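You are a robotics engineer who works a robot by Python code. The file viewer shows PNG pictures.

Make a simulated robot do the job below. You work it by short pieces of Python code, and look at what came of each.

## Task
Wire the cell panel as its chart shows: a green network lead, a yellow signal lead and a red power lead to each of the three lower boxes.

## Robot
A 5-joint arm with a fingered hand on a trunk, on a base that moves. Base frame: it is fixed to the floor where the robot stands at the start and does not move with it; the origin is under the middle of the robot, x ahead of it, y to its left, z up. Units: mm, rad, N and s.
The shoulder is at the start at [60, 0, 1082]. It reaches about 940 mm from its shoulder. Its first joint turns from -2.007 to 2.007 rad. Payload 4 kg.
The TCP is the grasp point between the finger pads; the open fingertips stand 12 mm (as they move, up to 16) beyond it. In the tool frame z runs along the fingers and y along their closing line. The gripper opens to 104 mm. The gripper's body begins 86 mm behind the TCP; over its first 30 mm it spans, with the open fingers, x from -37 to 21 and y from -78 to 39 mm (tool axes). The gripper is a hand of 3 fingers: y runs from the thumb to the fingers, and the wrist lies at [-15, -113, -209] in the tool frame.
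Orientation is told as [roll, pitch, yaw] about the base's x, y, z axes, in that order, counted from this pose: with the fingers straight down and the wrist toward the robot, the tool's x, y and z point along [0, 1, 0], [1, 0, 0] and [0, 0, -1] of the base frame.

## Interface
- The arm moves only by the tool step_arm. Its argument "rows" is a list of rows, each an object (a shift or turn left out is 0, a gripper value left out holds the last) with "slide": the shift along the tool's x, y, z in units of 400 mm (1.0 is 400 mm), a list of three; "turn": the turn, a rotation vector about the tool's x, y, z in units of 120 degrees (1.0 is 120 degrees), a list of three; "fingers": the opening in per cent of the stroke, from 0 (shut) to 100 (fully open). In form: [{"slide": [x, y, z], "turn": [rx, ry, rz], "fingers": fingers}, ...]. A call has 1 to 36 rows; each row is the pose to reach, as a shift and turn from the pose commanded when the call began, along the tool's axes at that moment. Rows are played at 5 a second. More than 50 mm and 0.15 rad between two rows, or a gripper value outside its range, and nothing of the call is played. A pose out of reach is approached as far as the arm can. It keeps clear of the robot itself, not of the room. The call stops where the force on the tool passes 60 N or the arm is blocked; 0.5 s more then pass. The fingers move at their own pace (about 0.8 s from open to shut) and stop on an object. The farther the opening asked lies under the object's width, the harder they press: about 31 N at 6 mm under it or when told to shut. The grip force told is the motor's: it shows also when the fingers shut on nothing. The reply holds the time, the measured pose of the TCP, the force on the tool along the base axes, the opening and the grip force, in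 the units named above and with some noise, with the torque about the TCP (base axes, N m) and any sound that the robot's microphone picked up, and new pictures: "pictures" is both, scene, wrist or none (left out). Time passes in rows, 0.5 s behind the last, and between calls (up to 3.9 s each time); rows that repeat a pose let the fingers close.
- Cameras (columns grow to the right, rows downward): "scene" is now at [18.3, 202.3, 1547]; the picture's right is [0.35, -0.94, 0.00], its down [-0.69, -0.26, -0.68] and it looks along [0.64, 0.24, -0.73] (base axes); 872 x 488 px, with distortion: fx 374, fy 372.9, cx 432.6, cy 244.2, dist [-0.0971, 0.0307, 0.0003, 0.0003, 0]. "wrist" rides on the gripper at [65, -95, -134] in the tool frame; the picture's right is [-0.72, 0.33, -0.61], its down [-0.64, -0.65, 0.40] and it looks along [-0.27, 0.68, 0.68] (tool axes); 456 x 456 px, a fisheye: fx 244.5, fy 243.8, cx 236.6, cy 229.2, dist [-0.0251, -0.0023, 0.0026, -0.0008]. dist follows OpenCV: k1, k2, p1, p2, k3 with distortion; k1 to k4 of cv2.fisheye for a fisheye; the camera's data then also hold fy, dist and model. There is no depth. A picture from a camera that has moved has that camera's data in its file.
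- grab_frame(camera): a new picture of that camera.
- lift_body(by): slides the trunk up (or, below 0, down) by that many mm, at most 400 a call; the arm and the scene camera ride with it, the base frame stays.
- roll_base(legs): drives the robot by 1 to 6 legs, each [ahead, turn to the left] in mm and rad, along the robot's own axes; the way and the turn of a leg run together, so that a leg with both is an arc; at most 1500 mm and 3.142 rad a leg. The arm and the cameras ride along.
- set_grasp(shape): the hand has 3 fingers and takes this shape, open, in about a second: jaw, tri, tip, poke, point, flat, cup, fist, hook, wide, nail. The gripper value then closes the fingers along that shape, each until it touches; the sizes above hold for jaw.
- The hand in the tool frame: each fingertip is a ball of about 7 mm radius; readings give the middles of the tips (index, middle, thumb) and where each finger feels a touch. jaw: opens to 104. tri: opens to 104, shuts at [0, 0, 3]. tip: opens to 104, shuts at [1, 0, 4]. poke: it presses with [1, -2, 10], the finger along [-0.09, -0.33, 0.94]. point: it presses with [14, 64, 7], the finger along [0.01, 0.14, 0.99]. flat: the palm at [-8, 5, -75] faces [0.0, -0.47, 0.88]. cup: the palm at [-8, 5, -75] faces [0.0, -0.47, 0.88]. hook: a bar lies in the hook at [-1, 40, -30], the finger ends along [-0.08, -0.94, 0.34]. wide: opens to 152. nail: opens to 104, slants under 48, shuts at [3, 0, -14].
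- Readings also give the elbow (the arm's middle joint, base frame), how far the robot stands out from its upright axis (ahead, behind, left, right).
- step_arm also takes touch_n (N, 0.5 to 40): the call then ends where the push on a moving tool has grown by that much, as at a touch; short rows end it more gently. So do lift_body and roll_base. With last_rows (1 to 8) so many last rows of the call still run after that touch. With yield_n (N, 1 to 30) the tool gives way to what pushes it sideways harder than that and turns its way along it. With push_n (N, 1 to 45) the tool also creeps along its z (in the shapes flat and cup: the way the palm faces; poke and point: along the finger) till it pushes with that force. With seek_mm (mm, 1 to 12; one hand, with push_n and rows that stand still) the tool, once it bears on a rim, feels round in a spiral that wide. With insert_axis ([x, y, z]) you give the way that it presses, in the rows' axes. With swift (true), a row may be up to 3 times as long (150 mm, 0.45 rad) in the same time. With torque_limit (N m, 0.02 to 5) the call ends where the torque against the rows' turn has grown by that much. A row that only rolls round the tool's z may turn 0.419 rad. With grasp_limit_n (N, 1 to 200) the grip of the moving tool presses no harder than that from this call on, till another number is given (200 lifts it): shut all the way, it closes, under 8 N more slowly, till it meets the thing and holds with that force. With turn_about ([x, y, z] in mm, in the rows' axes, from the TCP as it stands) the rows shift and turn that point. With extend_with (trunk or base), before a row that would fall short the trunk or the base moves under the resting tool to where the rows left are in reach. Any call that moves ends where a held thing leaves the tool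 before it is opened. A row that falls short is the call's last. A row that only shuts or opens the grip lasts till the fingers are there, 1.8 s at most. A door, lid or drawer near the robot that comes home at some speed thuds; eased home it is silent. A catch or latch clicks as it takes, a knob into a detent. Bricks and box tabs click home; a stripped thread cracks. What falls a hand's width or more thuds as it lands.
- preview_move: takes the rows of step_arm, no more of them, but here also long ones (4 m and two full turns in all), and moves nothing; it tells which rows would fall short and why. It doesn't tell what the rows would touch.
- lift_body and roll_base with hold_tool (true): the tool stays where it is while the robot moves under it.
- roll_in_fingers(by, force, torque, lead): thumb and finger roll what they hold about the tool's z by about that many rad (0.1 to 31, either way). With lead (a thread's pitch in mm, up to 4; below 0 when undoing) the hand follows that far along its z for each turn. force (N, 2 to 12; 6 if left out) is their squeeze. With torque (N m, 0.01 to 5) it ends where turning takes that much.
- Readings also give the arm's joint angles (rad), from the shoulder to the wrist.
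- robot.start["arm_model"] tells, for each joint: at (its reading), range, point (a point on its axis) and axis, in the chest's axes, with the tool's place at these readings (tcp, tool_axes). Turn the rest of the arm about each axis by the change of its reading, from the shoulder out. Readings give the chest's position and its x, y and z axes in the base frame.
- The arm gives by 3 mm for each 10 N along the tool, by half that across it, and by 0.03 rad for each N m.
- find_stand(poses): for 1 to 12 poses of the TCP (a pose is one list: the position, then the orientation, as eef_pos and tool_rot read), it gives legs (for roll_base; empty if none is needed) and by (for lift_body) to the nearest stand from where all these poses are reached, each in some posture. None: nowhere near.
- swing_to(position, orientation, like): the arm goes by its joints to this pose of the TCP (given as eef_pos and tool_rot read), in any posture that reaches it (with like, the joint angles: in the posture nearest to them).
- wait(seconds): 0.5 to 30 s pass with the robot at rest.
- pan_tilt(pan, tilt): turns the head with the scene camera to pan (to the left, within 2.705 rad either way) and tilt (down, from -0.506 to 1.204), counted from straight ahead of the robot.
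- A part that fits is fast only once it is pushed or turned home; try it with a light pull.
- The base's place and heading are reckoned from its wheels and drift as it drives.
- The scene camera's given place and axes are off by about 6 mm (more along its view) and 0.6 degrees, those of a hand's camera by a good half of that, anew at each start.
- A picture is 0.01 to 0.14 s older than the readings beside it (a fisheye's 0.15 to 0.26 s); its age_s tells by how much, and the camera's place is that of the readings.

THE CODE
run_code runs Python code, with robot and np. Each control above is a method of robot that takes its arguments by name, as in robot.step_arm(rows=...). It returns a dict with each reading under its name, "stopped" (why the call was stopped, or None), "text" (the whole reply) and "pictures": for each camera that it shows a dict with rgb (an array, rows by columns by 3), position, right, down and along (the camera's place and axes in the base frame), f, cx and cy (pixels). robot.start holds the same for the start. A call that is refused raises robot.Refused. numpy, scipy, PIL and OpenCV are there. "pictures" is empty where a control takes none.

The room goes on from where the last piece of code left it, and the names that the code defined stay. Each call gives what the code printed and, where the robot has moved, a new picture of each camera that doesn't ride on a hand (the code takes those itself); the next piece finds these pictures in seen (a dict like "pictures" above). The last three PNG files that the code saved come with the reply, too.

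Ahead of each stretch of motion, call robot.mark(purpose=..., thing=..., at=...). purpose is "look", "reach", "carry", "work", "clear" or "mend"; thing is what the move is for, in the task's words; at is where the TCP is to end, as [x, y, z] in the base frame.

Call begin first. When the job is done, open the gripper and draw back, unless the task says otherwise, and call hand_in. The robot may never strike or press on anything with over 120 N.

Request:
begin()

```text
The code runs in /workdir/runs/start0.
clock: 0.0
eef_pos: [584.7, -336.3, 1340.2]
tool_rot: [0.002, 0.0, -0.598]
force: [0.1, 0.2, 0.4]
moment: [0.01, -0.01, 0.02]
grip_width: 103.8
grasp_force: 0.1
shape: jaw
fingertips: [[6.2, 57.2, 3.2], [-11.7, 58.8, 3.1], [0.5, -59.4, 2.0]]
joint angles: [0.595, 0.581, 0.0, 0.482, 0.0, 1.431, 0.003]
elbow: [239.2, -121.0, 1344.2]
trunk travel left (down, up): [-595.0, 395.0]
robot x, y, heading: [-1.3, -0.3, -0.002]
stands out: [647.0, 286.0, 326.0, 396.0]
chest position: [-0.6, -0.6, 1081.3]
chest axes: [[1.0, 0.0, 0.0], [0.0, 1.0, 0.0], [0.0, 0.0, 1.0]]
head pan, tilt: [0.36, 0.822]
at 0 s; pictures: scene
```

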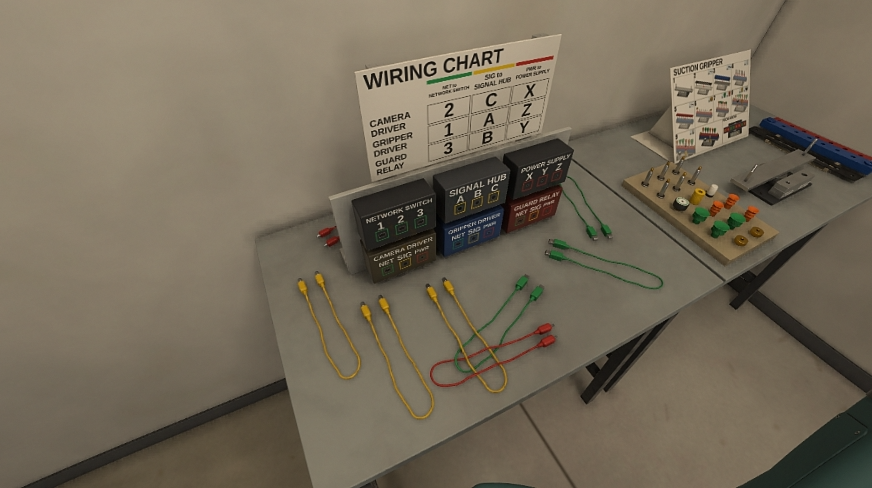

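```python
import numpy as np, cv2, json
from PIL import Image
s=robot.start
for k,v in s.items():
    if k!='pictures': print(k, v)
p=s['pictures']['scene']
print({k:v for k,v in p.items() if k!='rgb'})
im=p['rgb']
Image.fromarray(im).crop((280,20,700,440)).resize((1260,1260),Image.LANCZOS).save('a.png')
r=robot.grab_frame(camera='wrist')
print(r.keys())
w=r['pictures']['wrist']
print({k:v for k,v in w.items() if k!='rgb'})
Image.fromarray(w['rgb']).resize((912,912),Image.LANCZOS).save('b.png')
```

```text
stopped None
text clock: 0.0
eef_pos: [584.7, -336.3, 1340.2]
tool_rot: [0.002, 0.0, -0.598]
force: [0.1, 0.2, 0.4]
moment: [0.01, -0.01, 0.02]
grip_width: 103.8
grasp_force: 0.1
shape: jaw
fingertips: [[6.2, 57.2, 3.2], [-11.7, 58.8, 3.1], [0.5, -59.4, 2.0]]
joint angles: [0.595, 0.581, 0.0, 0.482, 0.0, 1.431, 0.003]
elbow: [239.2, -121.0, 1344.2]
trunk travel left (down, up): [-595.0, 395.0]
robot x, y, heading: [-1.3, -0.3, -0.002]
stands out: [647.0, 286.0, 326.0, 396.0]
chest position: [-0.6, -0.6, 1081.3]
chest axes: [[1.0, 0.0, 0.0], [0.0, 1.0, 0.0], [0.0, 0.0, 1.0]]
head pan, tilt: [0.36, 0.822]
clock 0.0
eef_pos [584.7, -336.3, 1340.2]
tool_rot [0.002, 0.0, -0.598]
force [0.1, 0.2, 0.4]
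moment [0.01, -0.01, 0.02]
grip_width 103.8
grasp_force 0.1
shape jaw
fingertips [[6.2, 57.2, 3.2], [-11.7, 58.8, 3.1], [0.5, -59.4, 2.0]]
joint angles [0.595, 0.581, 0.0, 0.482, 0.0, 1.431, 0.003]
elbow [239.2, -121.0, 1344.2]
trunk travel left (down, up) [-595.0, 395.0]
robot x, y, heading [-1.3, -0.3, -0.002]
stands out [647.0, 286.0, 326.0, 396.0]
chest position [-0.6, -0.6, 1081.3]
chest axes [[1.0, 0.0, 0.0], [0.0, 1.0, 0.0], [0.0, 0.0, 1.0]]
head pan, tilt [0.36, 0.822]
arm_model {'at': [0.59568, 0.58189, 0.0, 0.48241, 0.0, 1.43152, 0.00349], 'range': [[-1.95477, 1.95477], [-0.31416, 2.70526], [0.0, 0.0], [0.03491, 2.56563], [0.0, 0.0], [-2.00713, 2.00713], [-3.00197, 3.00197]], 'point': [[60.0, 0.0, -99.9], [60.0, 0.0, 0.1], [106.3, -31.4, 85.1], [240.2, -122.2, 263.1], [307.3, -167.7, 350.8], [481.8, -286.0, 467.8], [516.7, -309.6, 411.9]], 'axis': [[0.0, 0.0, -1.0], [0.5611, 0.8277, 0.0], [0.0, 0.0, 0.0], [0.5611, 0.8277, 0.0], [0.0, 0.0, 0.0], [0.5611, 0.8277, 0.0], [0.4982, -0.3377, -0.7986]], 'slides': [False, False, False, False, False, False, False], 'tcp': [584.3, -337.1, 258.6], 'tool_axes': [[0.5635, 0.8261, 0.0021], [0.8261, -0.5635, 0.0001], [0.0013, 0.0017, -1.0]]}
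{'position': array([  18.3,  202.3, 1547. ]), 'right': array([ 0.3517, -0.9361,  0.    ]), 'down': array([-0.6858, -0.2577, -0.6807]), 'along': array([ 0.6372,  0.2394, -0.7326]), 'f': 374.0, 'cx': 432.6, 'cy': 244.2, 'fy': 372.9, 'dist': array([-0.0971,  0.0307,  0.0003,  0.0003,  0.    ]), 'model': 'radial', 'age_s': 0.02}
dict_keys(['stopped', 'text', 'taken', 'pictures'])
{'position': array([ 543.2, -229.9, 1473.2]), 'right': array([-0.1364, -0.7788,  0.6123]), 'down': array([-0.8999, -0.161 , -0.4054]), 'along': array([ 0.4143, -0.6063, -0.6788]), 'f': 244.5, 'cx': 236.6, 'cy': 229.2, 'fy': 243.8, 'dist': array([-0.0251, -0.0023,  0.0026, -0.0008]), 'model': 'fisheye', 'age_s': 0.221}
at 0 s; pictures: a.png, b.png
```

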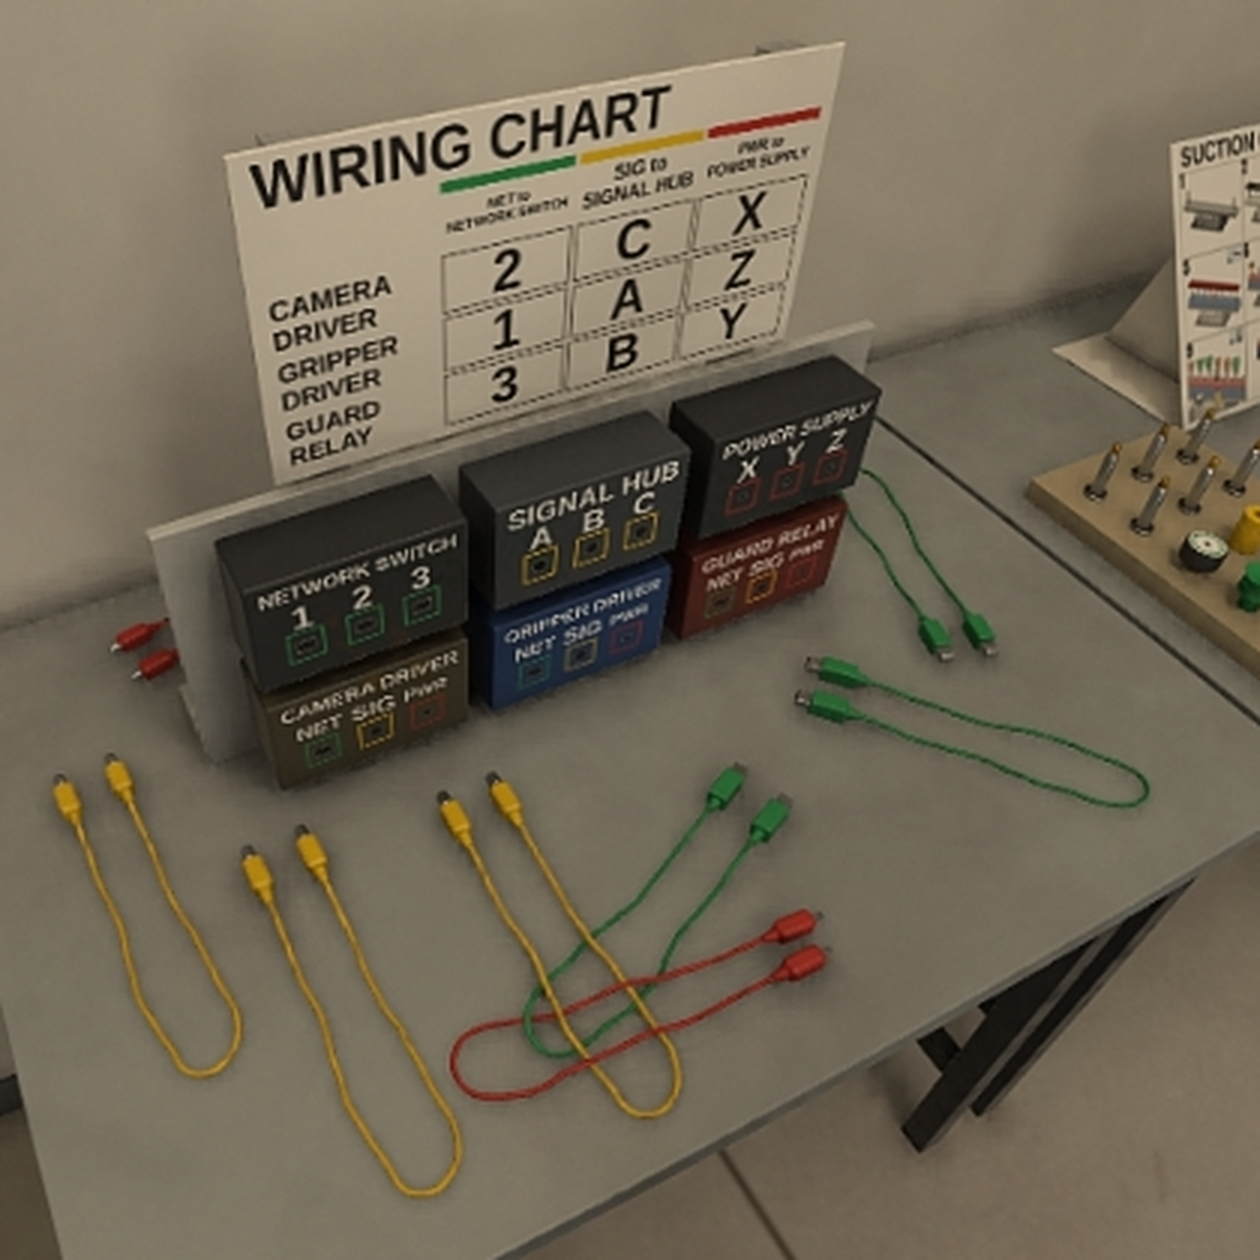

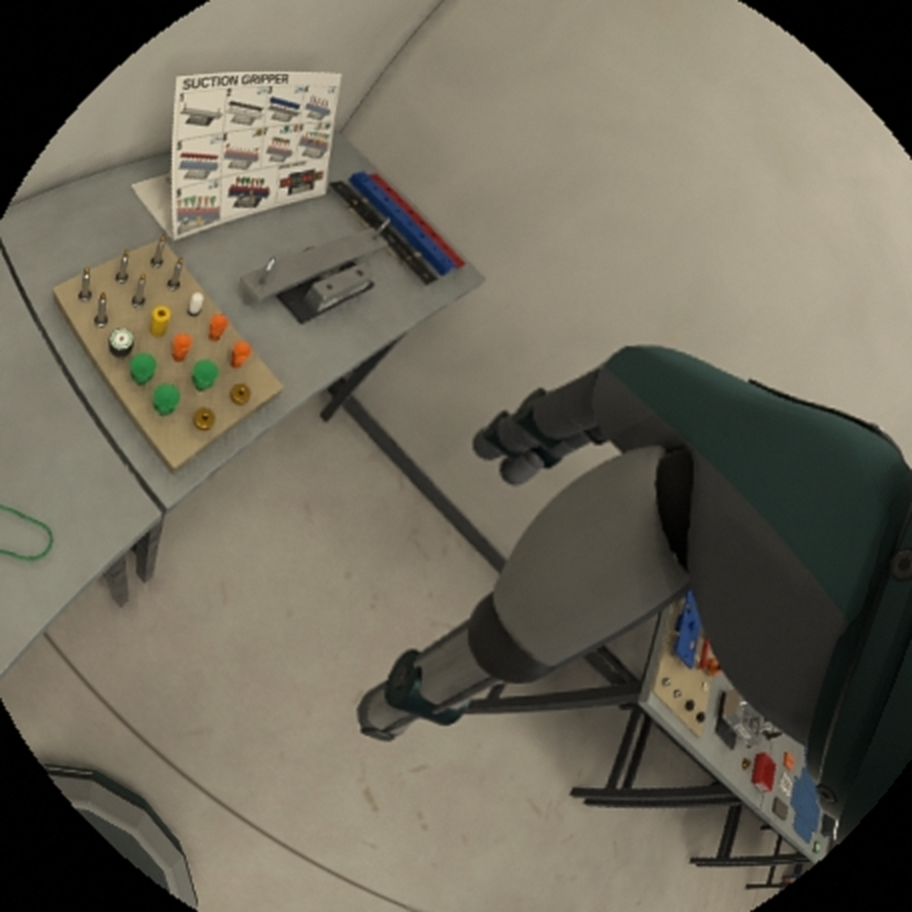

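```python
lib = r'''
import numpy as np, cv2
from PIL import Image, ImageDraw
from scipy.spatial.transform import Rotation as Rot
from scipy.optimize import least_squares
np.set_printoptions(precision=3, suppress=True, linewidth=160)
A=np.array
def unit(v):
    v=np.asarray(v,float); return v/np.linalg.norm(v)
def camR(c): return np.stack([c['right'],c['down'],c['along']],1)
def camK(c): return A([[c['f'],0,c['cx']],[0,c['fy'],c['cy']],[0,0,1.]])
def proj(c,P):
    P=np.asarray(P,float); one=P.ndim==1; P=P.reshape(-1,3)
    Q=(P-c['position'])@camR(c); d=c['dist']
    if c['model']=='fisheye':
        r=np.hypot(Q[:,0],Q[:,1]); th=np.arctan2(r,Q[:,2])
        td=th*(1+d[0]*th**2+d[1]*th**4+d[2]*th**6+d[3]*th**8)
        s=td/np.maximum(r,1e-9); x=Q[:,0]*s; y=Q[:,1]*s
    else:
        x0=Q[:,0]/Q[:,2]; y0=Q[:,1]/Q[:,2]; r2=x0*x0+y0*y0
        k=1+d[0]*r2+d[1]*r2**2+d[4]*r2**3
        x=x0*k+2*d[2]*x0*y0+d[3]*(r2+2*x0*x0); y=y0*k+d[2]*(r2+2*y0*y0)+2*d[3]*x0*y0
    uv=np.stack([c['f']*x+c['cx'],c['fy']*y+c['cy']],1)
    return uv[0] if one else uv
def ray(c,uv):
    uv=np.asarray(uv,float); one=uv.ndim==1; uv=uv.reshape(-1,2); d=c['dist']
    x=(uv[:,0]-c['cx'])/c['f']; y=(uv[:,1]-c['cy'])/c['fy']
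    if c['model']=='fisheye':
        td=np.hypot(x,y); th=td.copy()
        for _ in range(20): th=td/(1+d[0]*th**2+d[1]*th**4+d[2]*th**6+d[3]*th**8)
        s=np.sin(th)/np.maximum(td,1e-9); v=np.stack([x*s,y*s,np.cos(th)],1)
    else:
        x0=x.copy(); y0=y.copy()
        for _ in range(30):
            r2=x0*x0+y0*y0; k=1+d[0]*r2+d[1]*r2**2+d[4]*r2**3
            x0,y0=(x-2*d[2]*x0*y0-d[3]*(r2+2*x0*x0))/k,(y-d[2]*(r2+2*y0*y0)-2*d[3]*x0*y0)/k
        v=np.stack([x0,y0,np.ones_like(x0)],1); v/=np.linalg.norm(v,axis=1)[:,None]
    v=v@camR(c).T
    return v[0] if one else v
def onplane(c,uv,p0,n):
    v=ray(c,uv); t=((A(p0)-c['position'])@A(n))/(v@A(n))
    return c['position']+v*np.asarray(t)[...,None]
def onz(c,uv,z): return onplane(c,uv,[0,0,z],[0,0,1.])
def tri(obs):
    M=np.zeros((3,3)); b=np.zeros(3)
    for c,uv in obs:
        v=ray(c,uv); Pm=np.eye(3)-np.outer(v,v); M+=Pm; b+=Pm@c['position']
    P=np.linalg.solve(M,b)
    return P,[np.round(proj(c,P)-uv,1) for c,uv in obs]
def zoom(img,box,k,name=None,grid=10,gain=1.0,gamma=1.0):
    if isinstance(img,dict): img=img['rgb']
    x0,y0,x1,y1=[int(round(b)) for b in box]
    a=np.clip(((np.asarray(img,float)/255*gain).clip(0,1)**gamma)*255,0,255).astype(np.uint8)
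    I=Image.fromarray(a).crop((x0,y0,x1,y1)).resize(((x1-x0)*k,(y1-y0)*k),Image.BICUBIC)
    D=ImageDraw.Draw(I)
    if grid:
        for x in range((x0//grid+1)*grid,x1,grid):
            X=(x-x0+.5)*k; D.line([X,0,X,6],fill=(0,255,255)); D.text((X-9,7),str(x),fill=(0,255,255))
        for y in range((y0//grid+1)*grid,y1,grid):
            Y=(y-y0+.5)*k; D.line([0,Y,6,Y],fill=(0,255,255)); D.text((8,Y-5),str(y),fill=(0,255,255))
    if name: I.save(name)
    return I
def unz(box,k,XY): return (A(XY,float))/k-.5+A(box[:2],float)
'''
open('lib0.py','w').write(lib); exec(lib)
def snap(cam,n=4):
    cs=[robot.grab_frame(camera=cam)['pictures'][cam] for _ in range(n)]
    c=dict(cs[-1]); c['rgb']=np.mean([x['rgb'].astype(float) for x in cs],0)
    for k in ['position','right','down','along']: c[k]=np.mean([x[k] for x in cs],0)
    print(cam,'spread',np.std([x['position'] for x in cs],0), 'noise',np.std([x['rgb'].astype(float) for x in cs],0).mean())
    return c
S0=snap('scene',6); W0=snap('wrist',6)
zoom(S0,(600,120,872,330),5,'a.png',20); zoom(W0,(0,80,260,300),5,'b.png',20)
```

```text
scene spread [0. 0. 0.] noise 0.663348653984182
wrist spread [0. 0. 0.] noise 2.8842858438048165
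at 0 s; pictures: a.png, b.png
```

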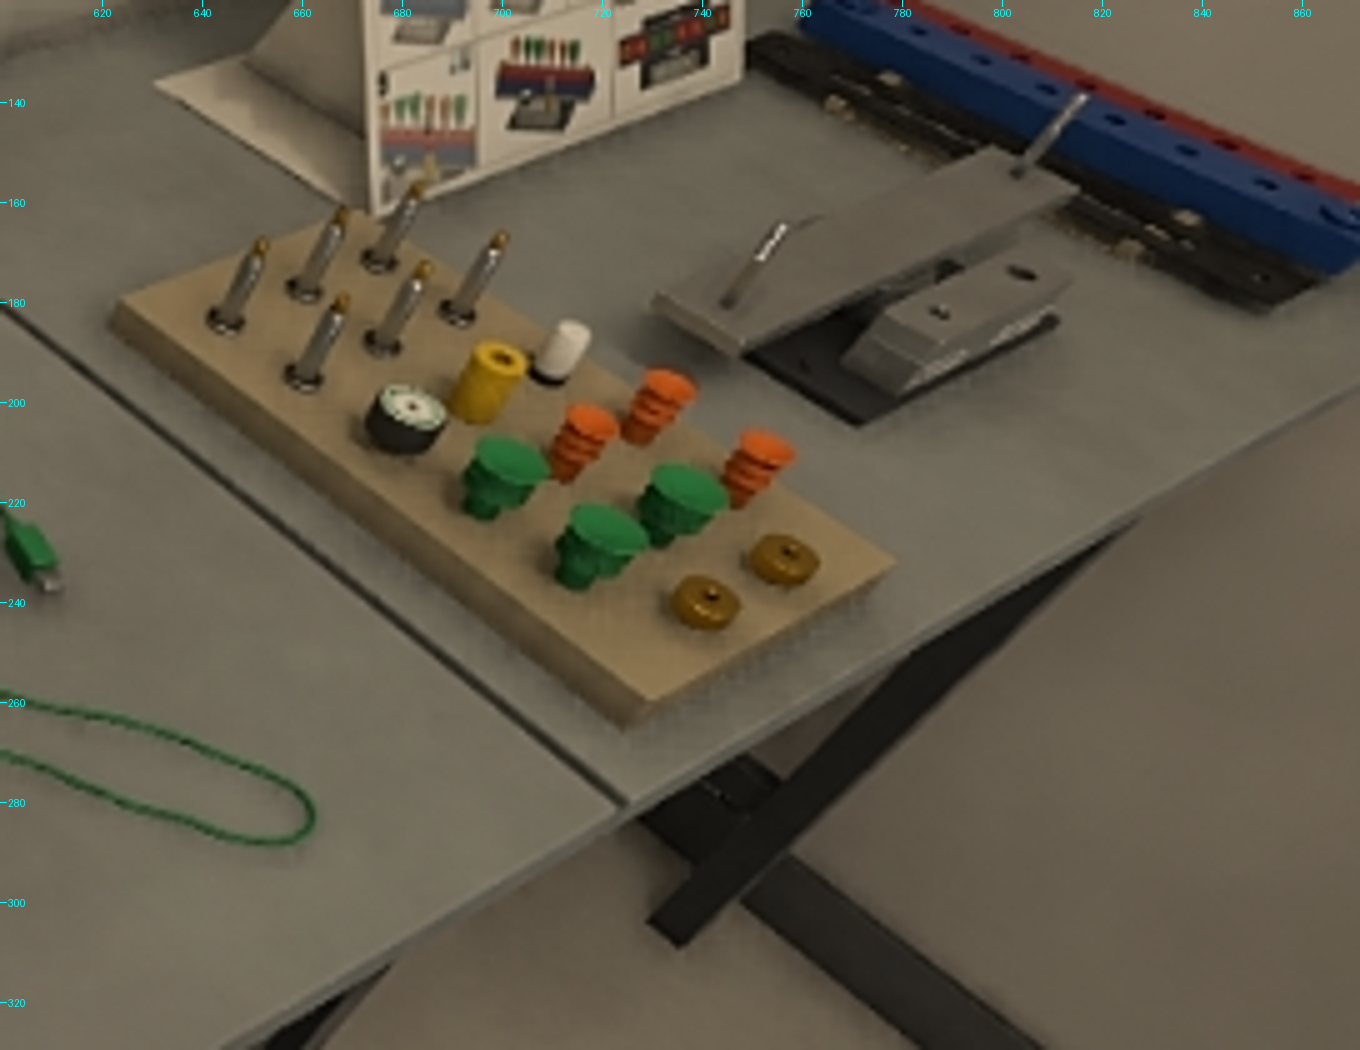

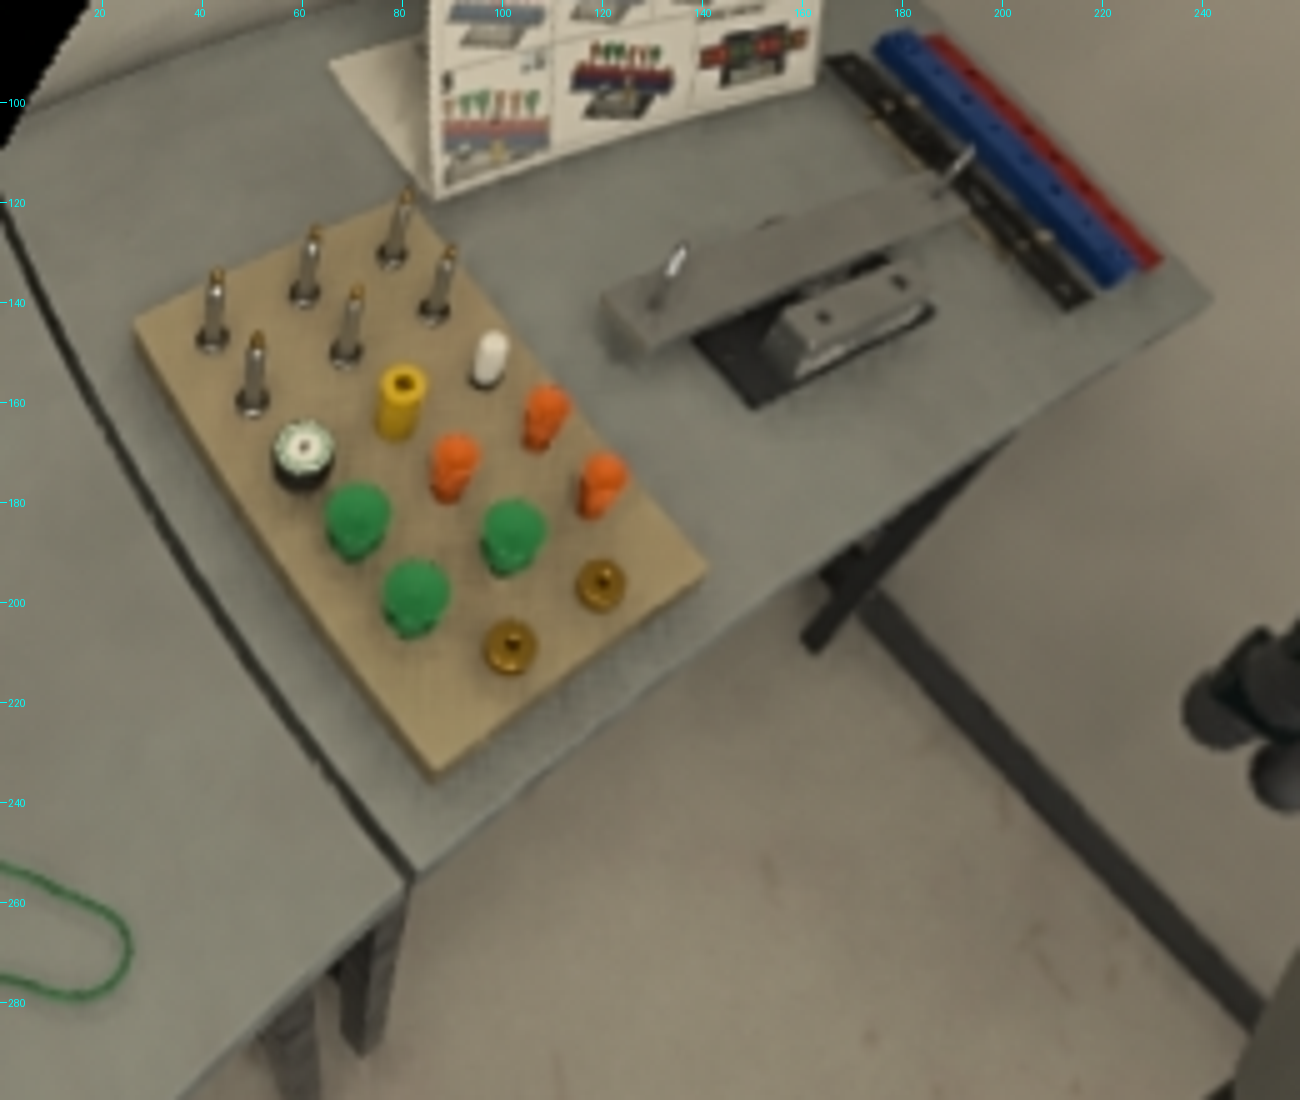

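```python
bs=(600,120,872,330); bw=(0,80,260,300)
pairs={'corner':((626,802),(412,878)),'sheet':((154,85),(330,66)),'board1':((651,700),(437,772)),'board2':((895,562),(707,567)),'board3':((119,299),(135,323)),
'gauge':((412,406),(304,446)),'nut1':((712,596),(512,645)),'nut2':((788,552),(603,582)),'plate':((859,425),(752,408)),'yel':((503,358),(404,383)),'sheet2':((375,215),(437,199))}
for k,(a,b) in pairs.items():
    P,e=tri([(S0,unz(bs,5,a)),(W0,unz(bw,5,b))]); print(k,P,e)
```

```text
corner [ 739.408 -257.547  879.518] [array([-2.4, -2.6]), array([1.9, 2.4])]
sheet [1314.66   -40.78   886.636] [array([-0.2, -0.8]), array([0.1, 0.7])]
board1 [ 786.44  -263.236  904.265] [array([-2.2, -2.4]), array([1.7, 2.4])]
board2 [ 931.433 -399.9    912.642] [array([-2.7, -2.8]), array([1.7, 2.6])]
board3 [1021.355  -12.58   902.293] [array([-0.4, -1.4]), array([0.3, 1.4])]
gauge [ 937.044 -153.933  933.811] [array([-1., -2.]), array([0.8, 2.1])]
nut1 [ 852.344 -292.163  923.304] [array([-2.1, -2.5]), array([1.6, 2.5])]
nut2 [ 899.743 -336.323  924.998] [array([-2. , -2.3]), array([1.4, 2.3])]
plate [1067.536 -421.622  902.424] [array([-1.9, -2.5]), array([1.1, 2.3])]
yel [ 981.486 -199.355  946.777] [array([-1., -2.]), array([0.7, 2. ])]
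sheet2 [1185.456 -171.709  897.856] [array([-0.4, -1.2]), array([0.2, 1.1])]
at 0 s; pictures: none, as the robot has not moved
```

```python
def ortho(c,p0,u,v,ur,vr,res,name=None,grid=50,gain=1.3,interp=cv2.INTER_CUBIC):
    us=np.arange(ur[0],ur[1],res*np.sign(ur[1]-ur[0])); vs=np.arange(vr[0],vr[1],res*np.sign(vr[1]-vr[0]))
    U,V=np.meshgrid(us,vs); P=A(p0,float)+U[...,None]*A(u,float)+V[...,None]*A(v,float)
    uv=proj(c,P.reshape(-1,3)).reshape(*U.shape,2).astype(np.float32)
    Q=((P-c['position'])@camR(c)); bad=(Q[...,2]<0.45*np.linalg.norm(Q,axis=-1)*(1 if c['model']!='fisheye' else 0.3))
    uv[bad]=-100
    im=cv2.remap(np.asarray(c['rgb'],np.float32),uv[...,0],uv[...,1],interp)
    I=Image.fromarray(np.clip(im*gain,0,255).astype(np.uint8)); D=ImageDraw.Draw(I)
    if grid:
        for g in np.arange(np.ceil(min(ur)/grid)*grid,max(ur),grid):
            X=abs(g-ur[0])/res; D.line([X,0,X,8],fill=(0,255,255)); D.text((X-9,9),'%g'%g,fill=(0,255,255))
            for h in np.arange(np.ceil(min(vr)/grid)*grid,max(vr),grid):
                Y=abs(h-vr[0])/res; D.line([X-2,Y,X+2,Y],fill=(0,255,255)); D.line([X,Y-2,X,Y+2],fill=(0,255,255))
        for h in np.arange(np.ceil(min(vr)/grid)*grid,max(vr),grid):
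            Y=abs(h-vr[0])/res; D.text((4,Y-5),'%g'%h,fill=(0,255,255))
    if name: I.save(name)
    return I
ortho(S0,[0,0,880],[0,1,0],[1,0,0],(1000,-400),(1400,100),1.0,'a.png',100)
zoom(S0,(320,130,600,300),5,'b.png',20,gain=1.5)
```

```text
at 0 s; pictures: a.png, b.png
```

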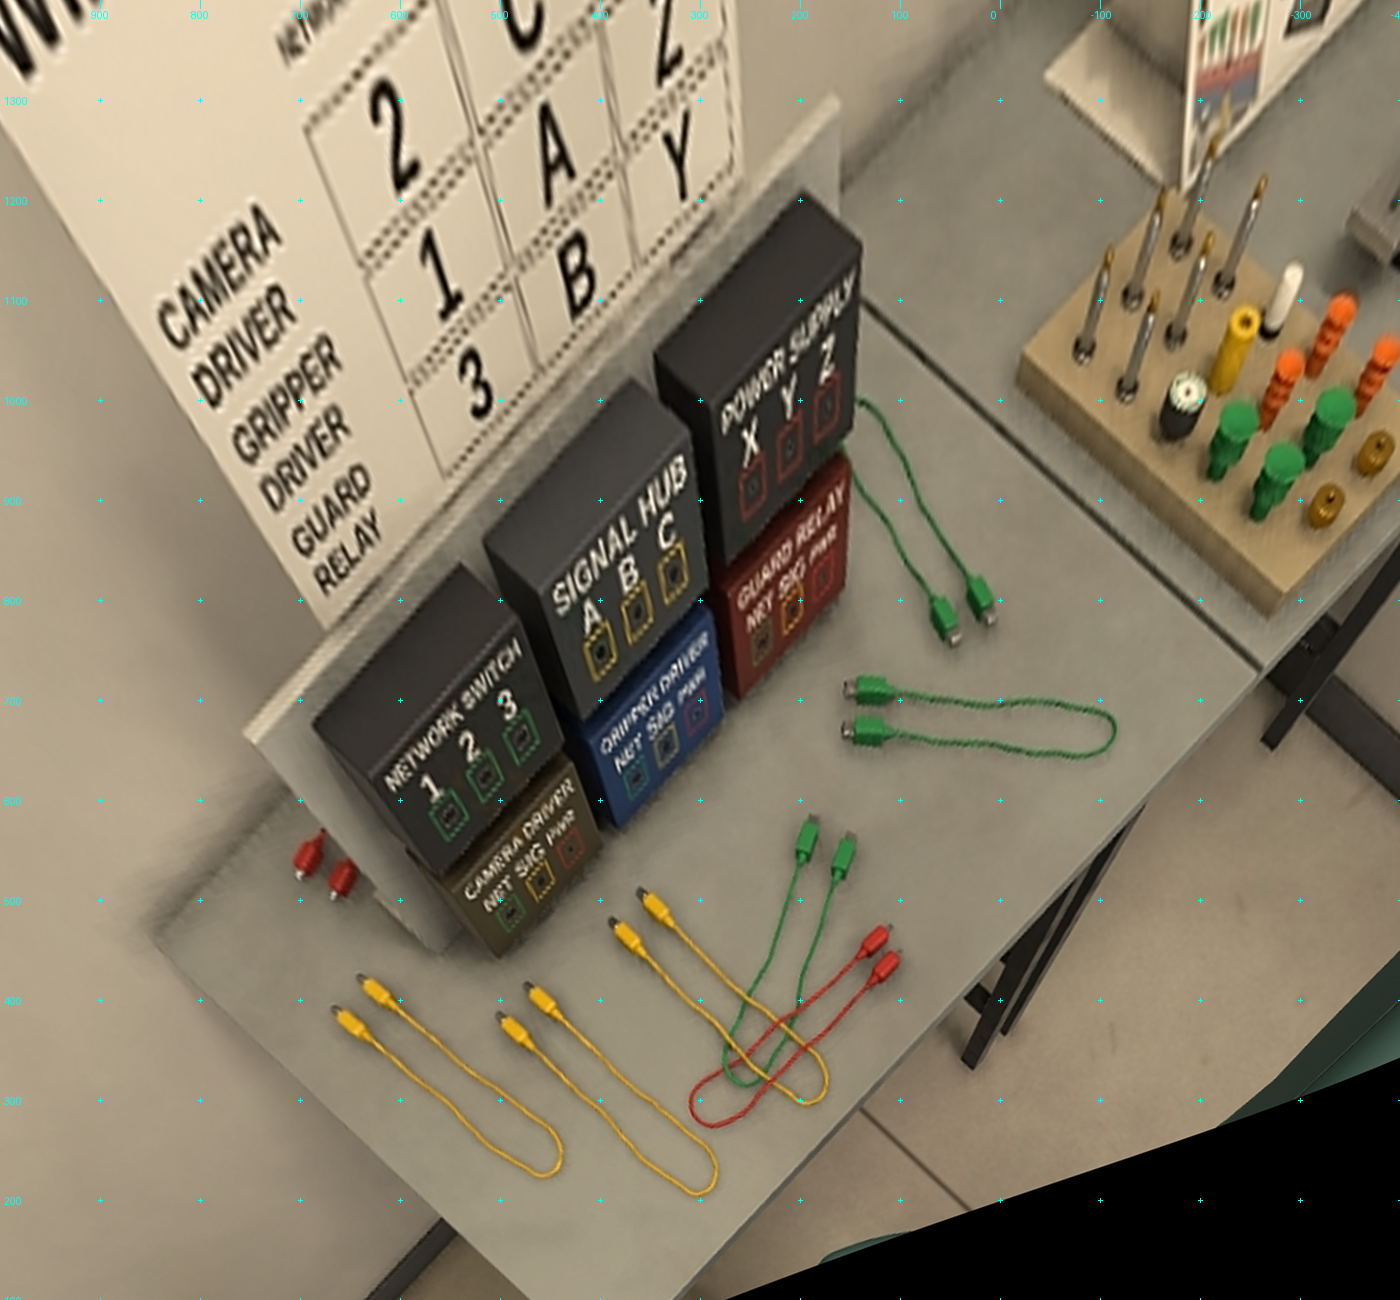

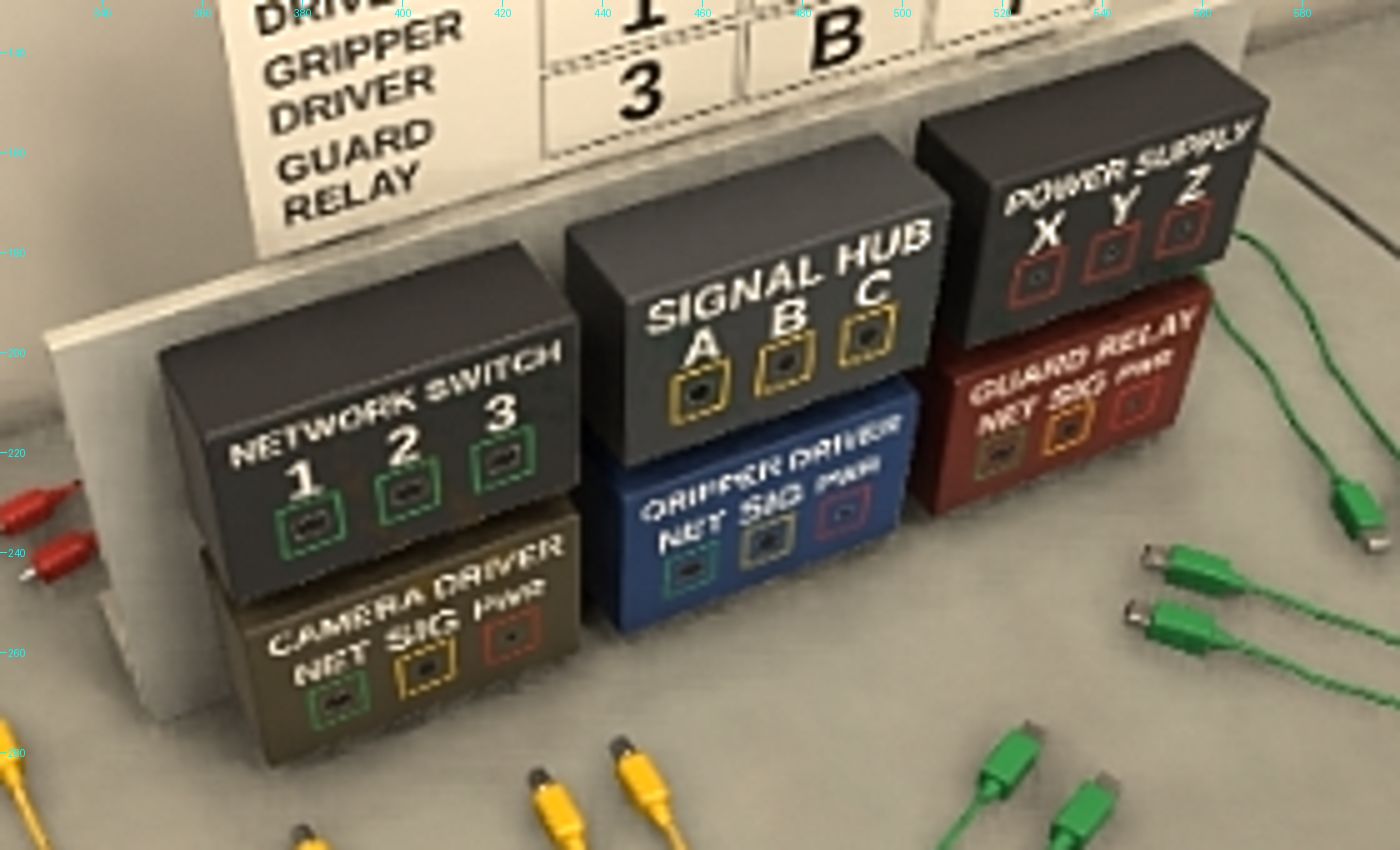

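```python
ang=np.radians(47.1); U=A([np.cos(ang),np.sin(ang),0]); V=A([-np.sin(ang),np.cos(ang),0]); Wz=A([0,0,1.])
ortho(S0,[0,0,880],V,U,(400,-900),(1000,250),1.0,'a.png',50)
zoom(W0,(0,300,228,456),5,'b.png',20,gain=1.5)
for z in (100,200,300,400):
    print(z,[onz(W0,uv,z)[:2].round() for uv in [(25,383),(48,385),(75,408),(92,435),(99,454)]])
```

```text
100 [array([273.,  64.]), array([278., -70.]), array([ 157., -200.]), array([  -9., -261.]), array([-137., -269.])]
200 [array([292.,  43.]), array([297., -82.]), array([ 185., -203.]), array([  31., -258.]), array([ -88., -266.])]
300 [array([312.,  21.]), array([316., -93.]), array([ 213., -205.]), array([  72., -256.]), array([ -38., -263.])]
400 [array([332.,  -0.]), array([ 336., -105.]), array([ 241., -207.]), array([ 112., -254.]), array([  11., -261.])]
at 0 s; pictures: a.png, b.png
```

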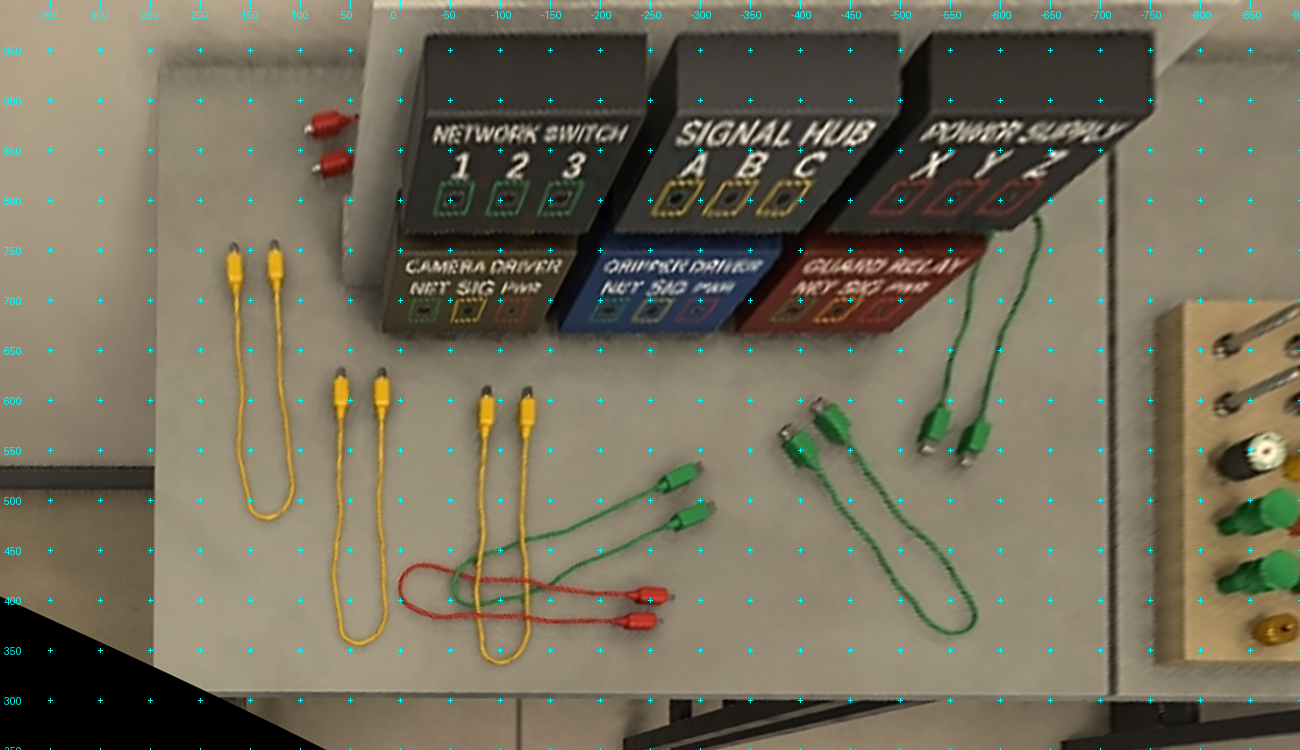

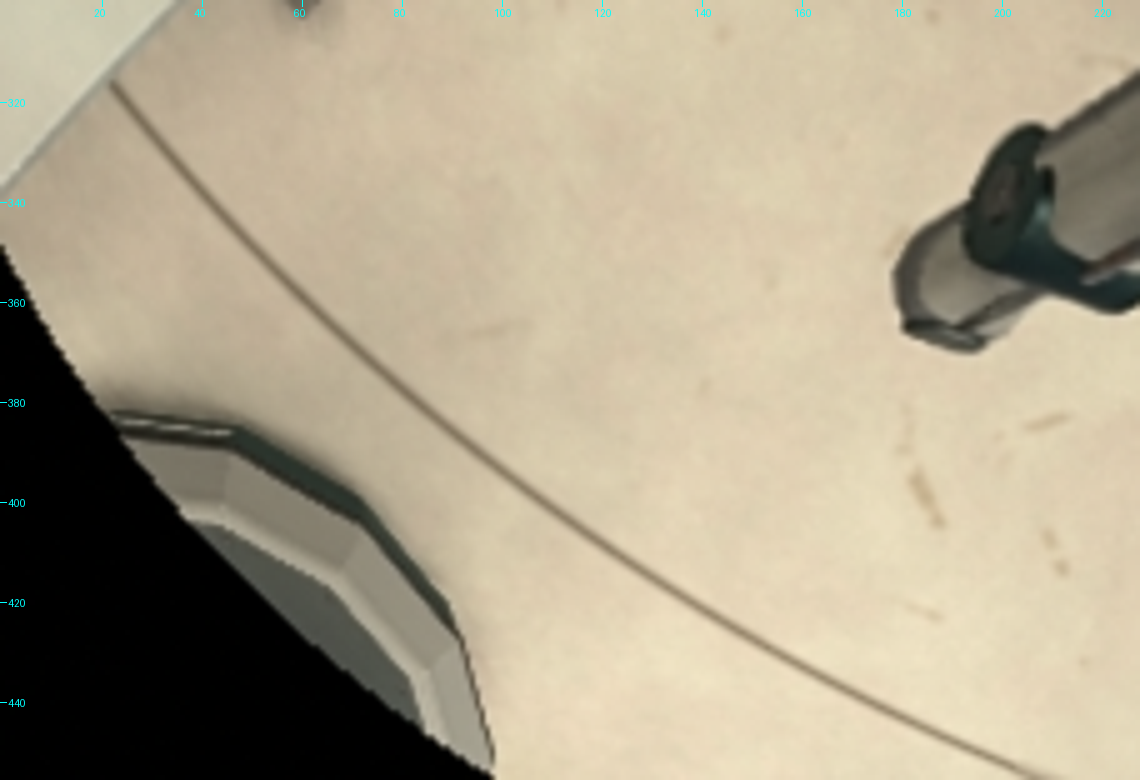

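```python
def T(P): P=A(P); return np.stack([P@U,P@V,P[...,2]],-1)
zoom(S0,(560,260,780,420),6,'a.png',20,gain=1.8)
for uv in [(585,402),(597,393),(735,308)]: print(uv,T(onz(S0,uv,0)))
ortho(S0,668*U,V,Wz,(100,-560),(1170,860),0.5,'b.png',50,gain=1.6)
I=Image.new('RGB',(1400,1000))
for i,(x,y) in enumerate([(312,282),(375,306),(440,288),(530,286),(546,335),(556,249),(600,233),(328,237)]):
    I.paste(zoom(S0,(x-17,y-20,x+18,y+20),10,grid=0,gain=1.5),((i%4)*350,(i//4)*400))
I.save('c.png')
```

```text
(585, 402) [ 363.819 -682.812    0.   ]
(597, 393) [ 369.103 -754.127    0.   ]
(735, 308) [  356.669 -1702.717     0.   ]
at 0 s; pictures: a.png, b.png, c.png
```

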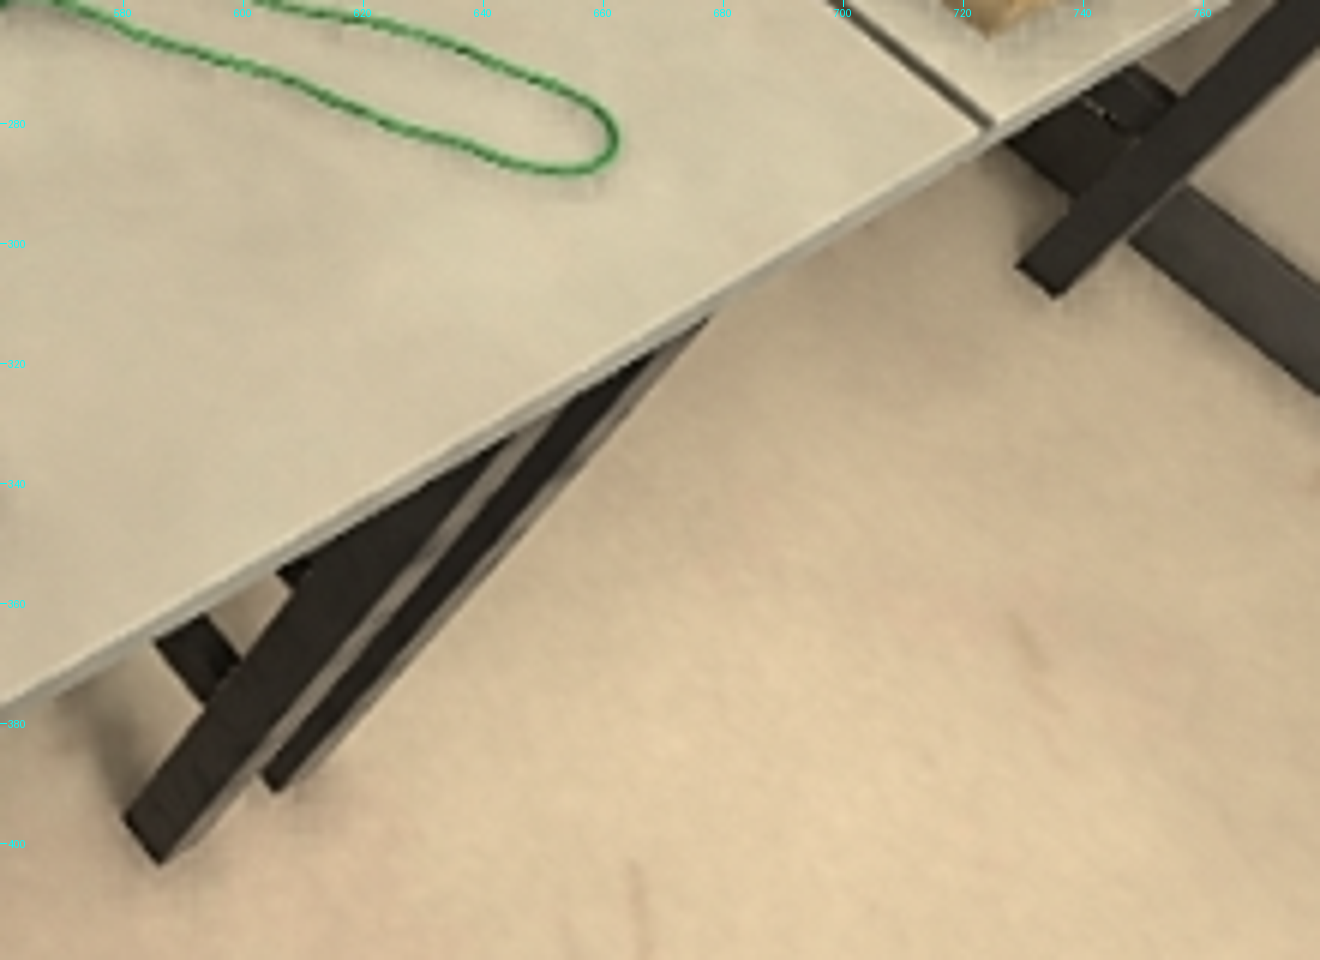

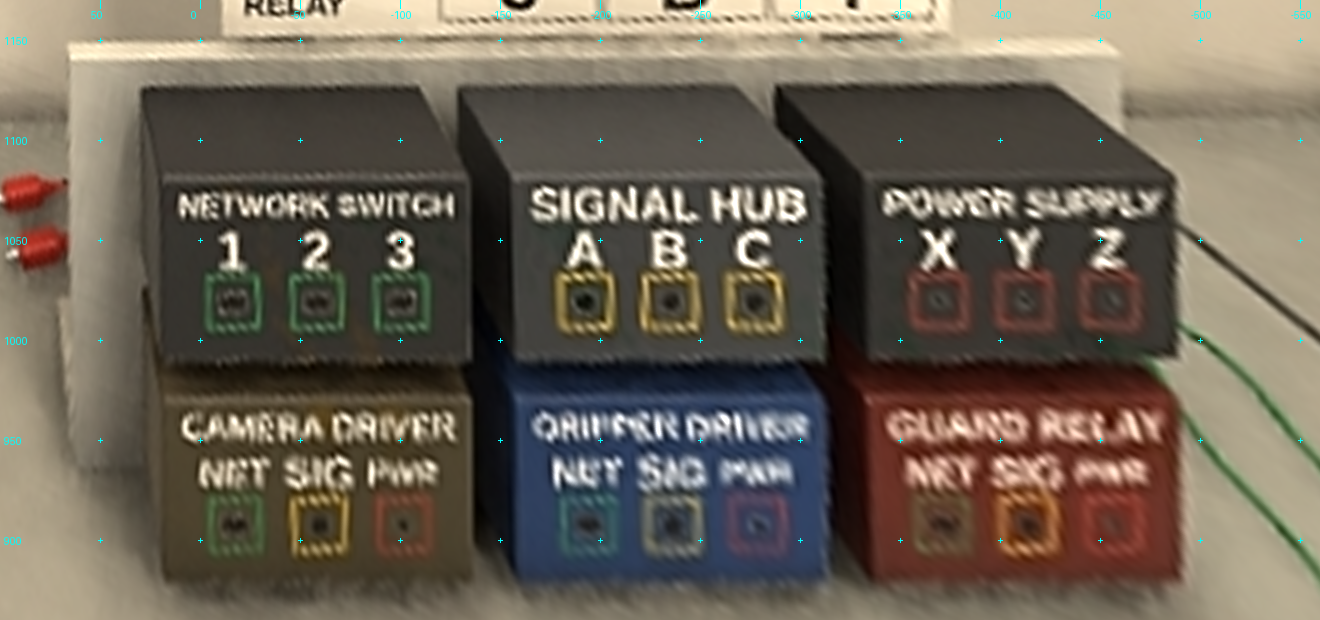

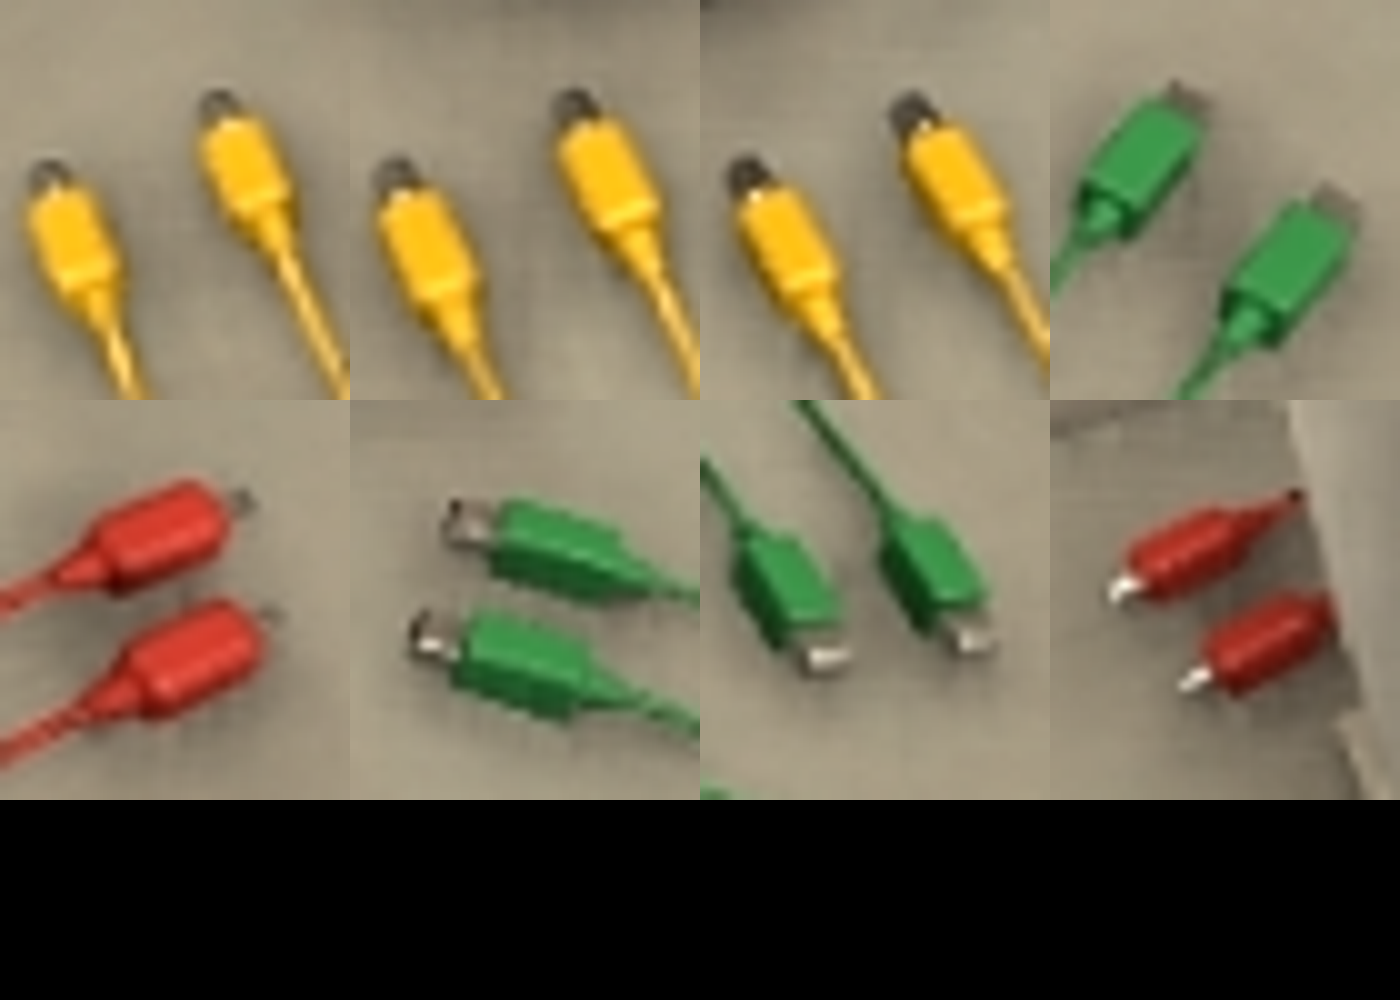

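```python
robot.mark(purpose='look',thing='floor at the left end of the table',at=[584.7,-336.3,1340.2])
r=robot.pan_tilt(pan=1.9,tilt=1.0)
print(r['text'])
S1=r['pictures']['scene']; print({k:v for k,v in S1.items() if k!='rgb'})
ortho(S1,[0,0,0],V,U,(2000,-600),(1100,-1100),2.0,'a.png',200)
```

```text
clock: 2.0
eef_pos: [584.7, -336.3, 1340.3]
tool_rot: [0.002, 0.0, -0.598]
force: [-0.2, -0.2, 0.1]
moment: [0.0, -0.01, 0.02]
grip_width: 103.8
grasp_force: 0.0
shape: jaw
fingertips: [[6.2, 57.2, 3.2], [-11.7, 58.8, 3.1], [0.5, -59.4, 2.0]]
joint angles: [0.595, 0.581, 0.0, 0.482, 0.0, 1.431, 0.003]
elbow: [239.2, -121.0, 1344.2]
trunk travel left (down, up): [-595.0, 395.0]
robot x, y, heading: [-1.3, -0.3, -0.002]
stands out: [647.0, 286.0, 326.0, 396.0]
chest position: [-0.6, -0.6, 1081.3]
chest axes: [[1.0, 0.0, 0.0], [0.0, 1.0, 0.0], [0.0, 0.0, 1.0]]
head pan, tilt: [1.901, 0.998]
{'position': array([ -83.5,  241.9, 1533.1]), 'right': array([0.946, 0.323, 0.   ]), 'down': array([ 0.272, -0.795, -0.541]), 'along': array([-0.175,  0.512, -0.841]), 'f': 374.0, 'cx': 432.6, 'cy': 244.2, 'fy': 372.9, 'dist': array([-0.097,  0.031,  0.   ,  0.   ,  0.   ]), 'model': 'radial', 'age_s': 0.047}
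at 2 s; pictures: scene, a.png
```

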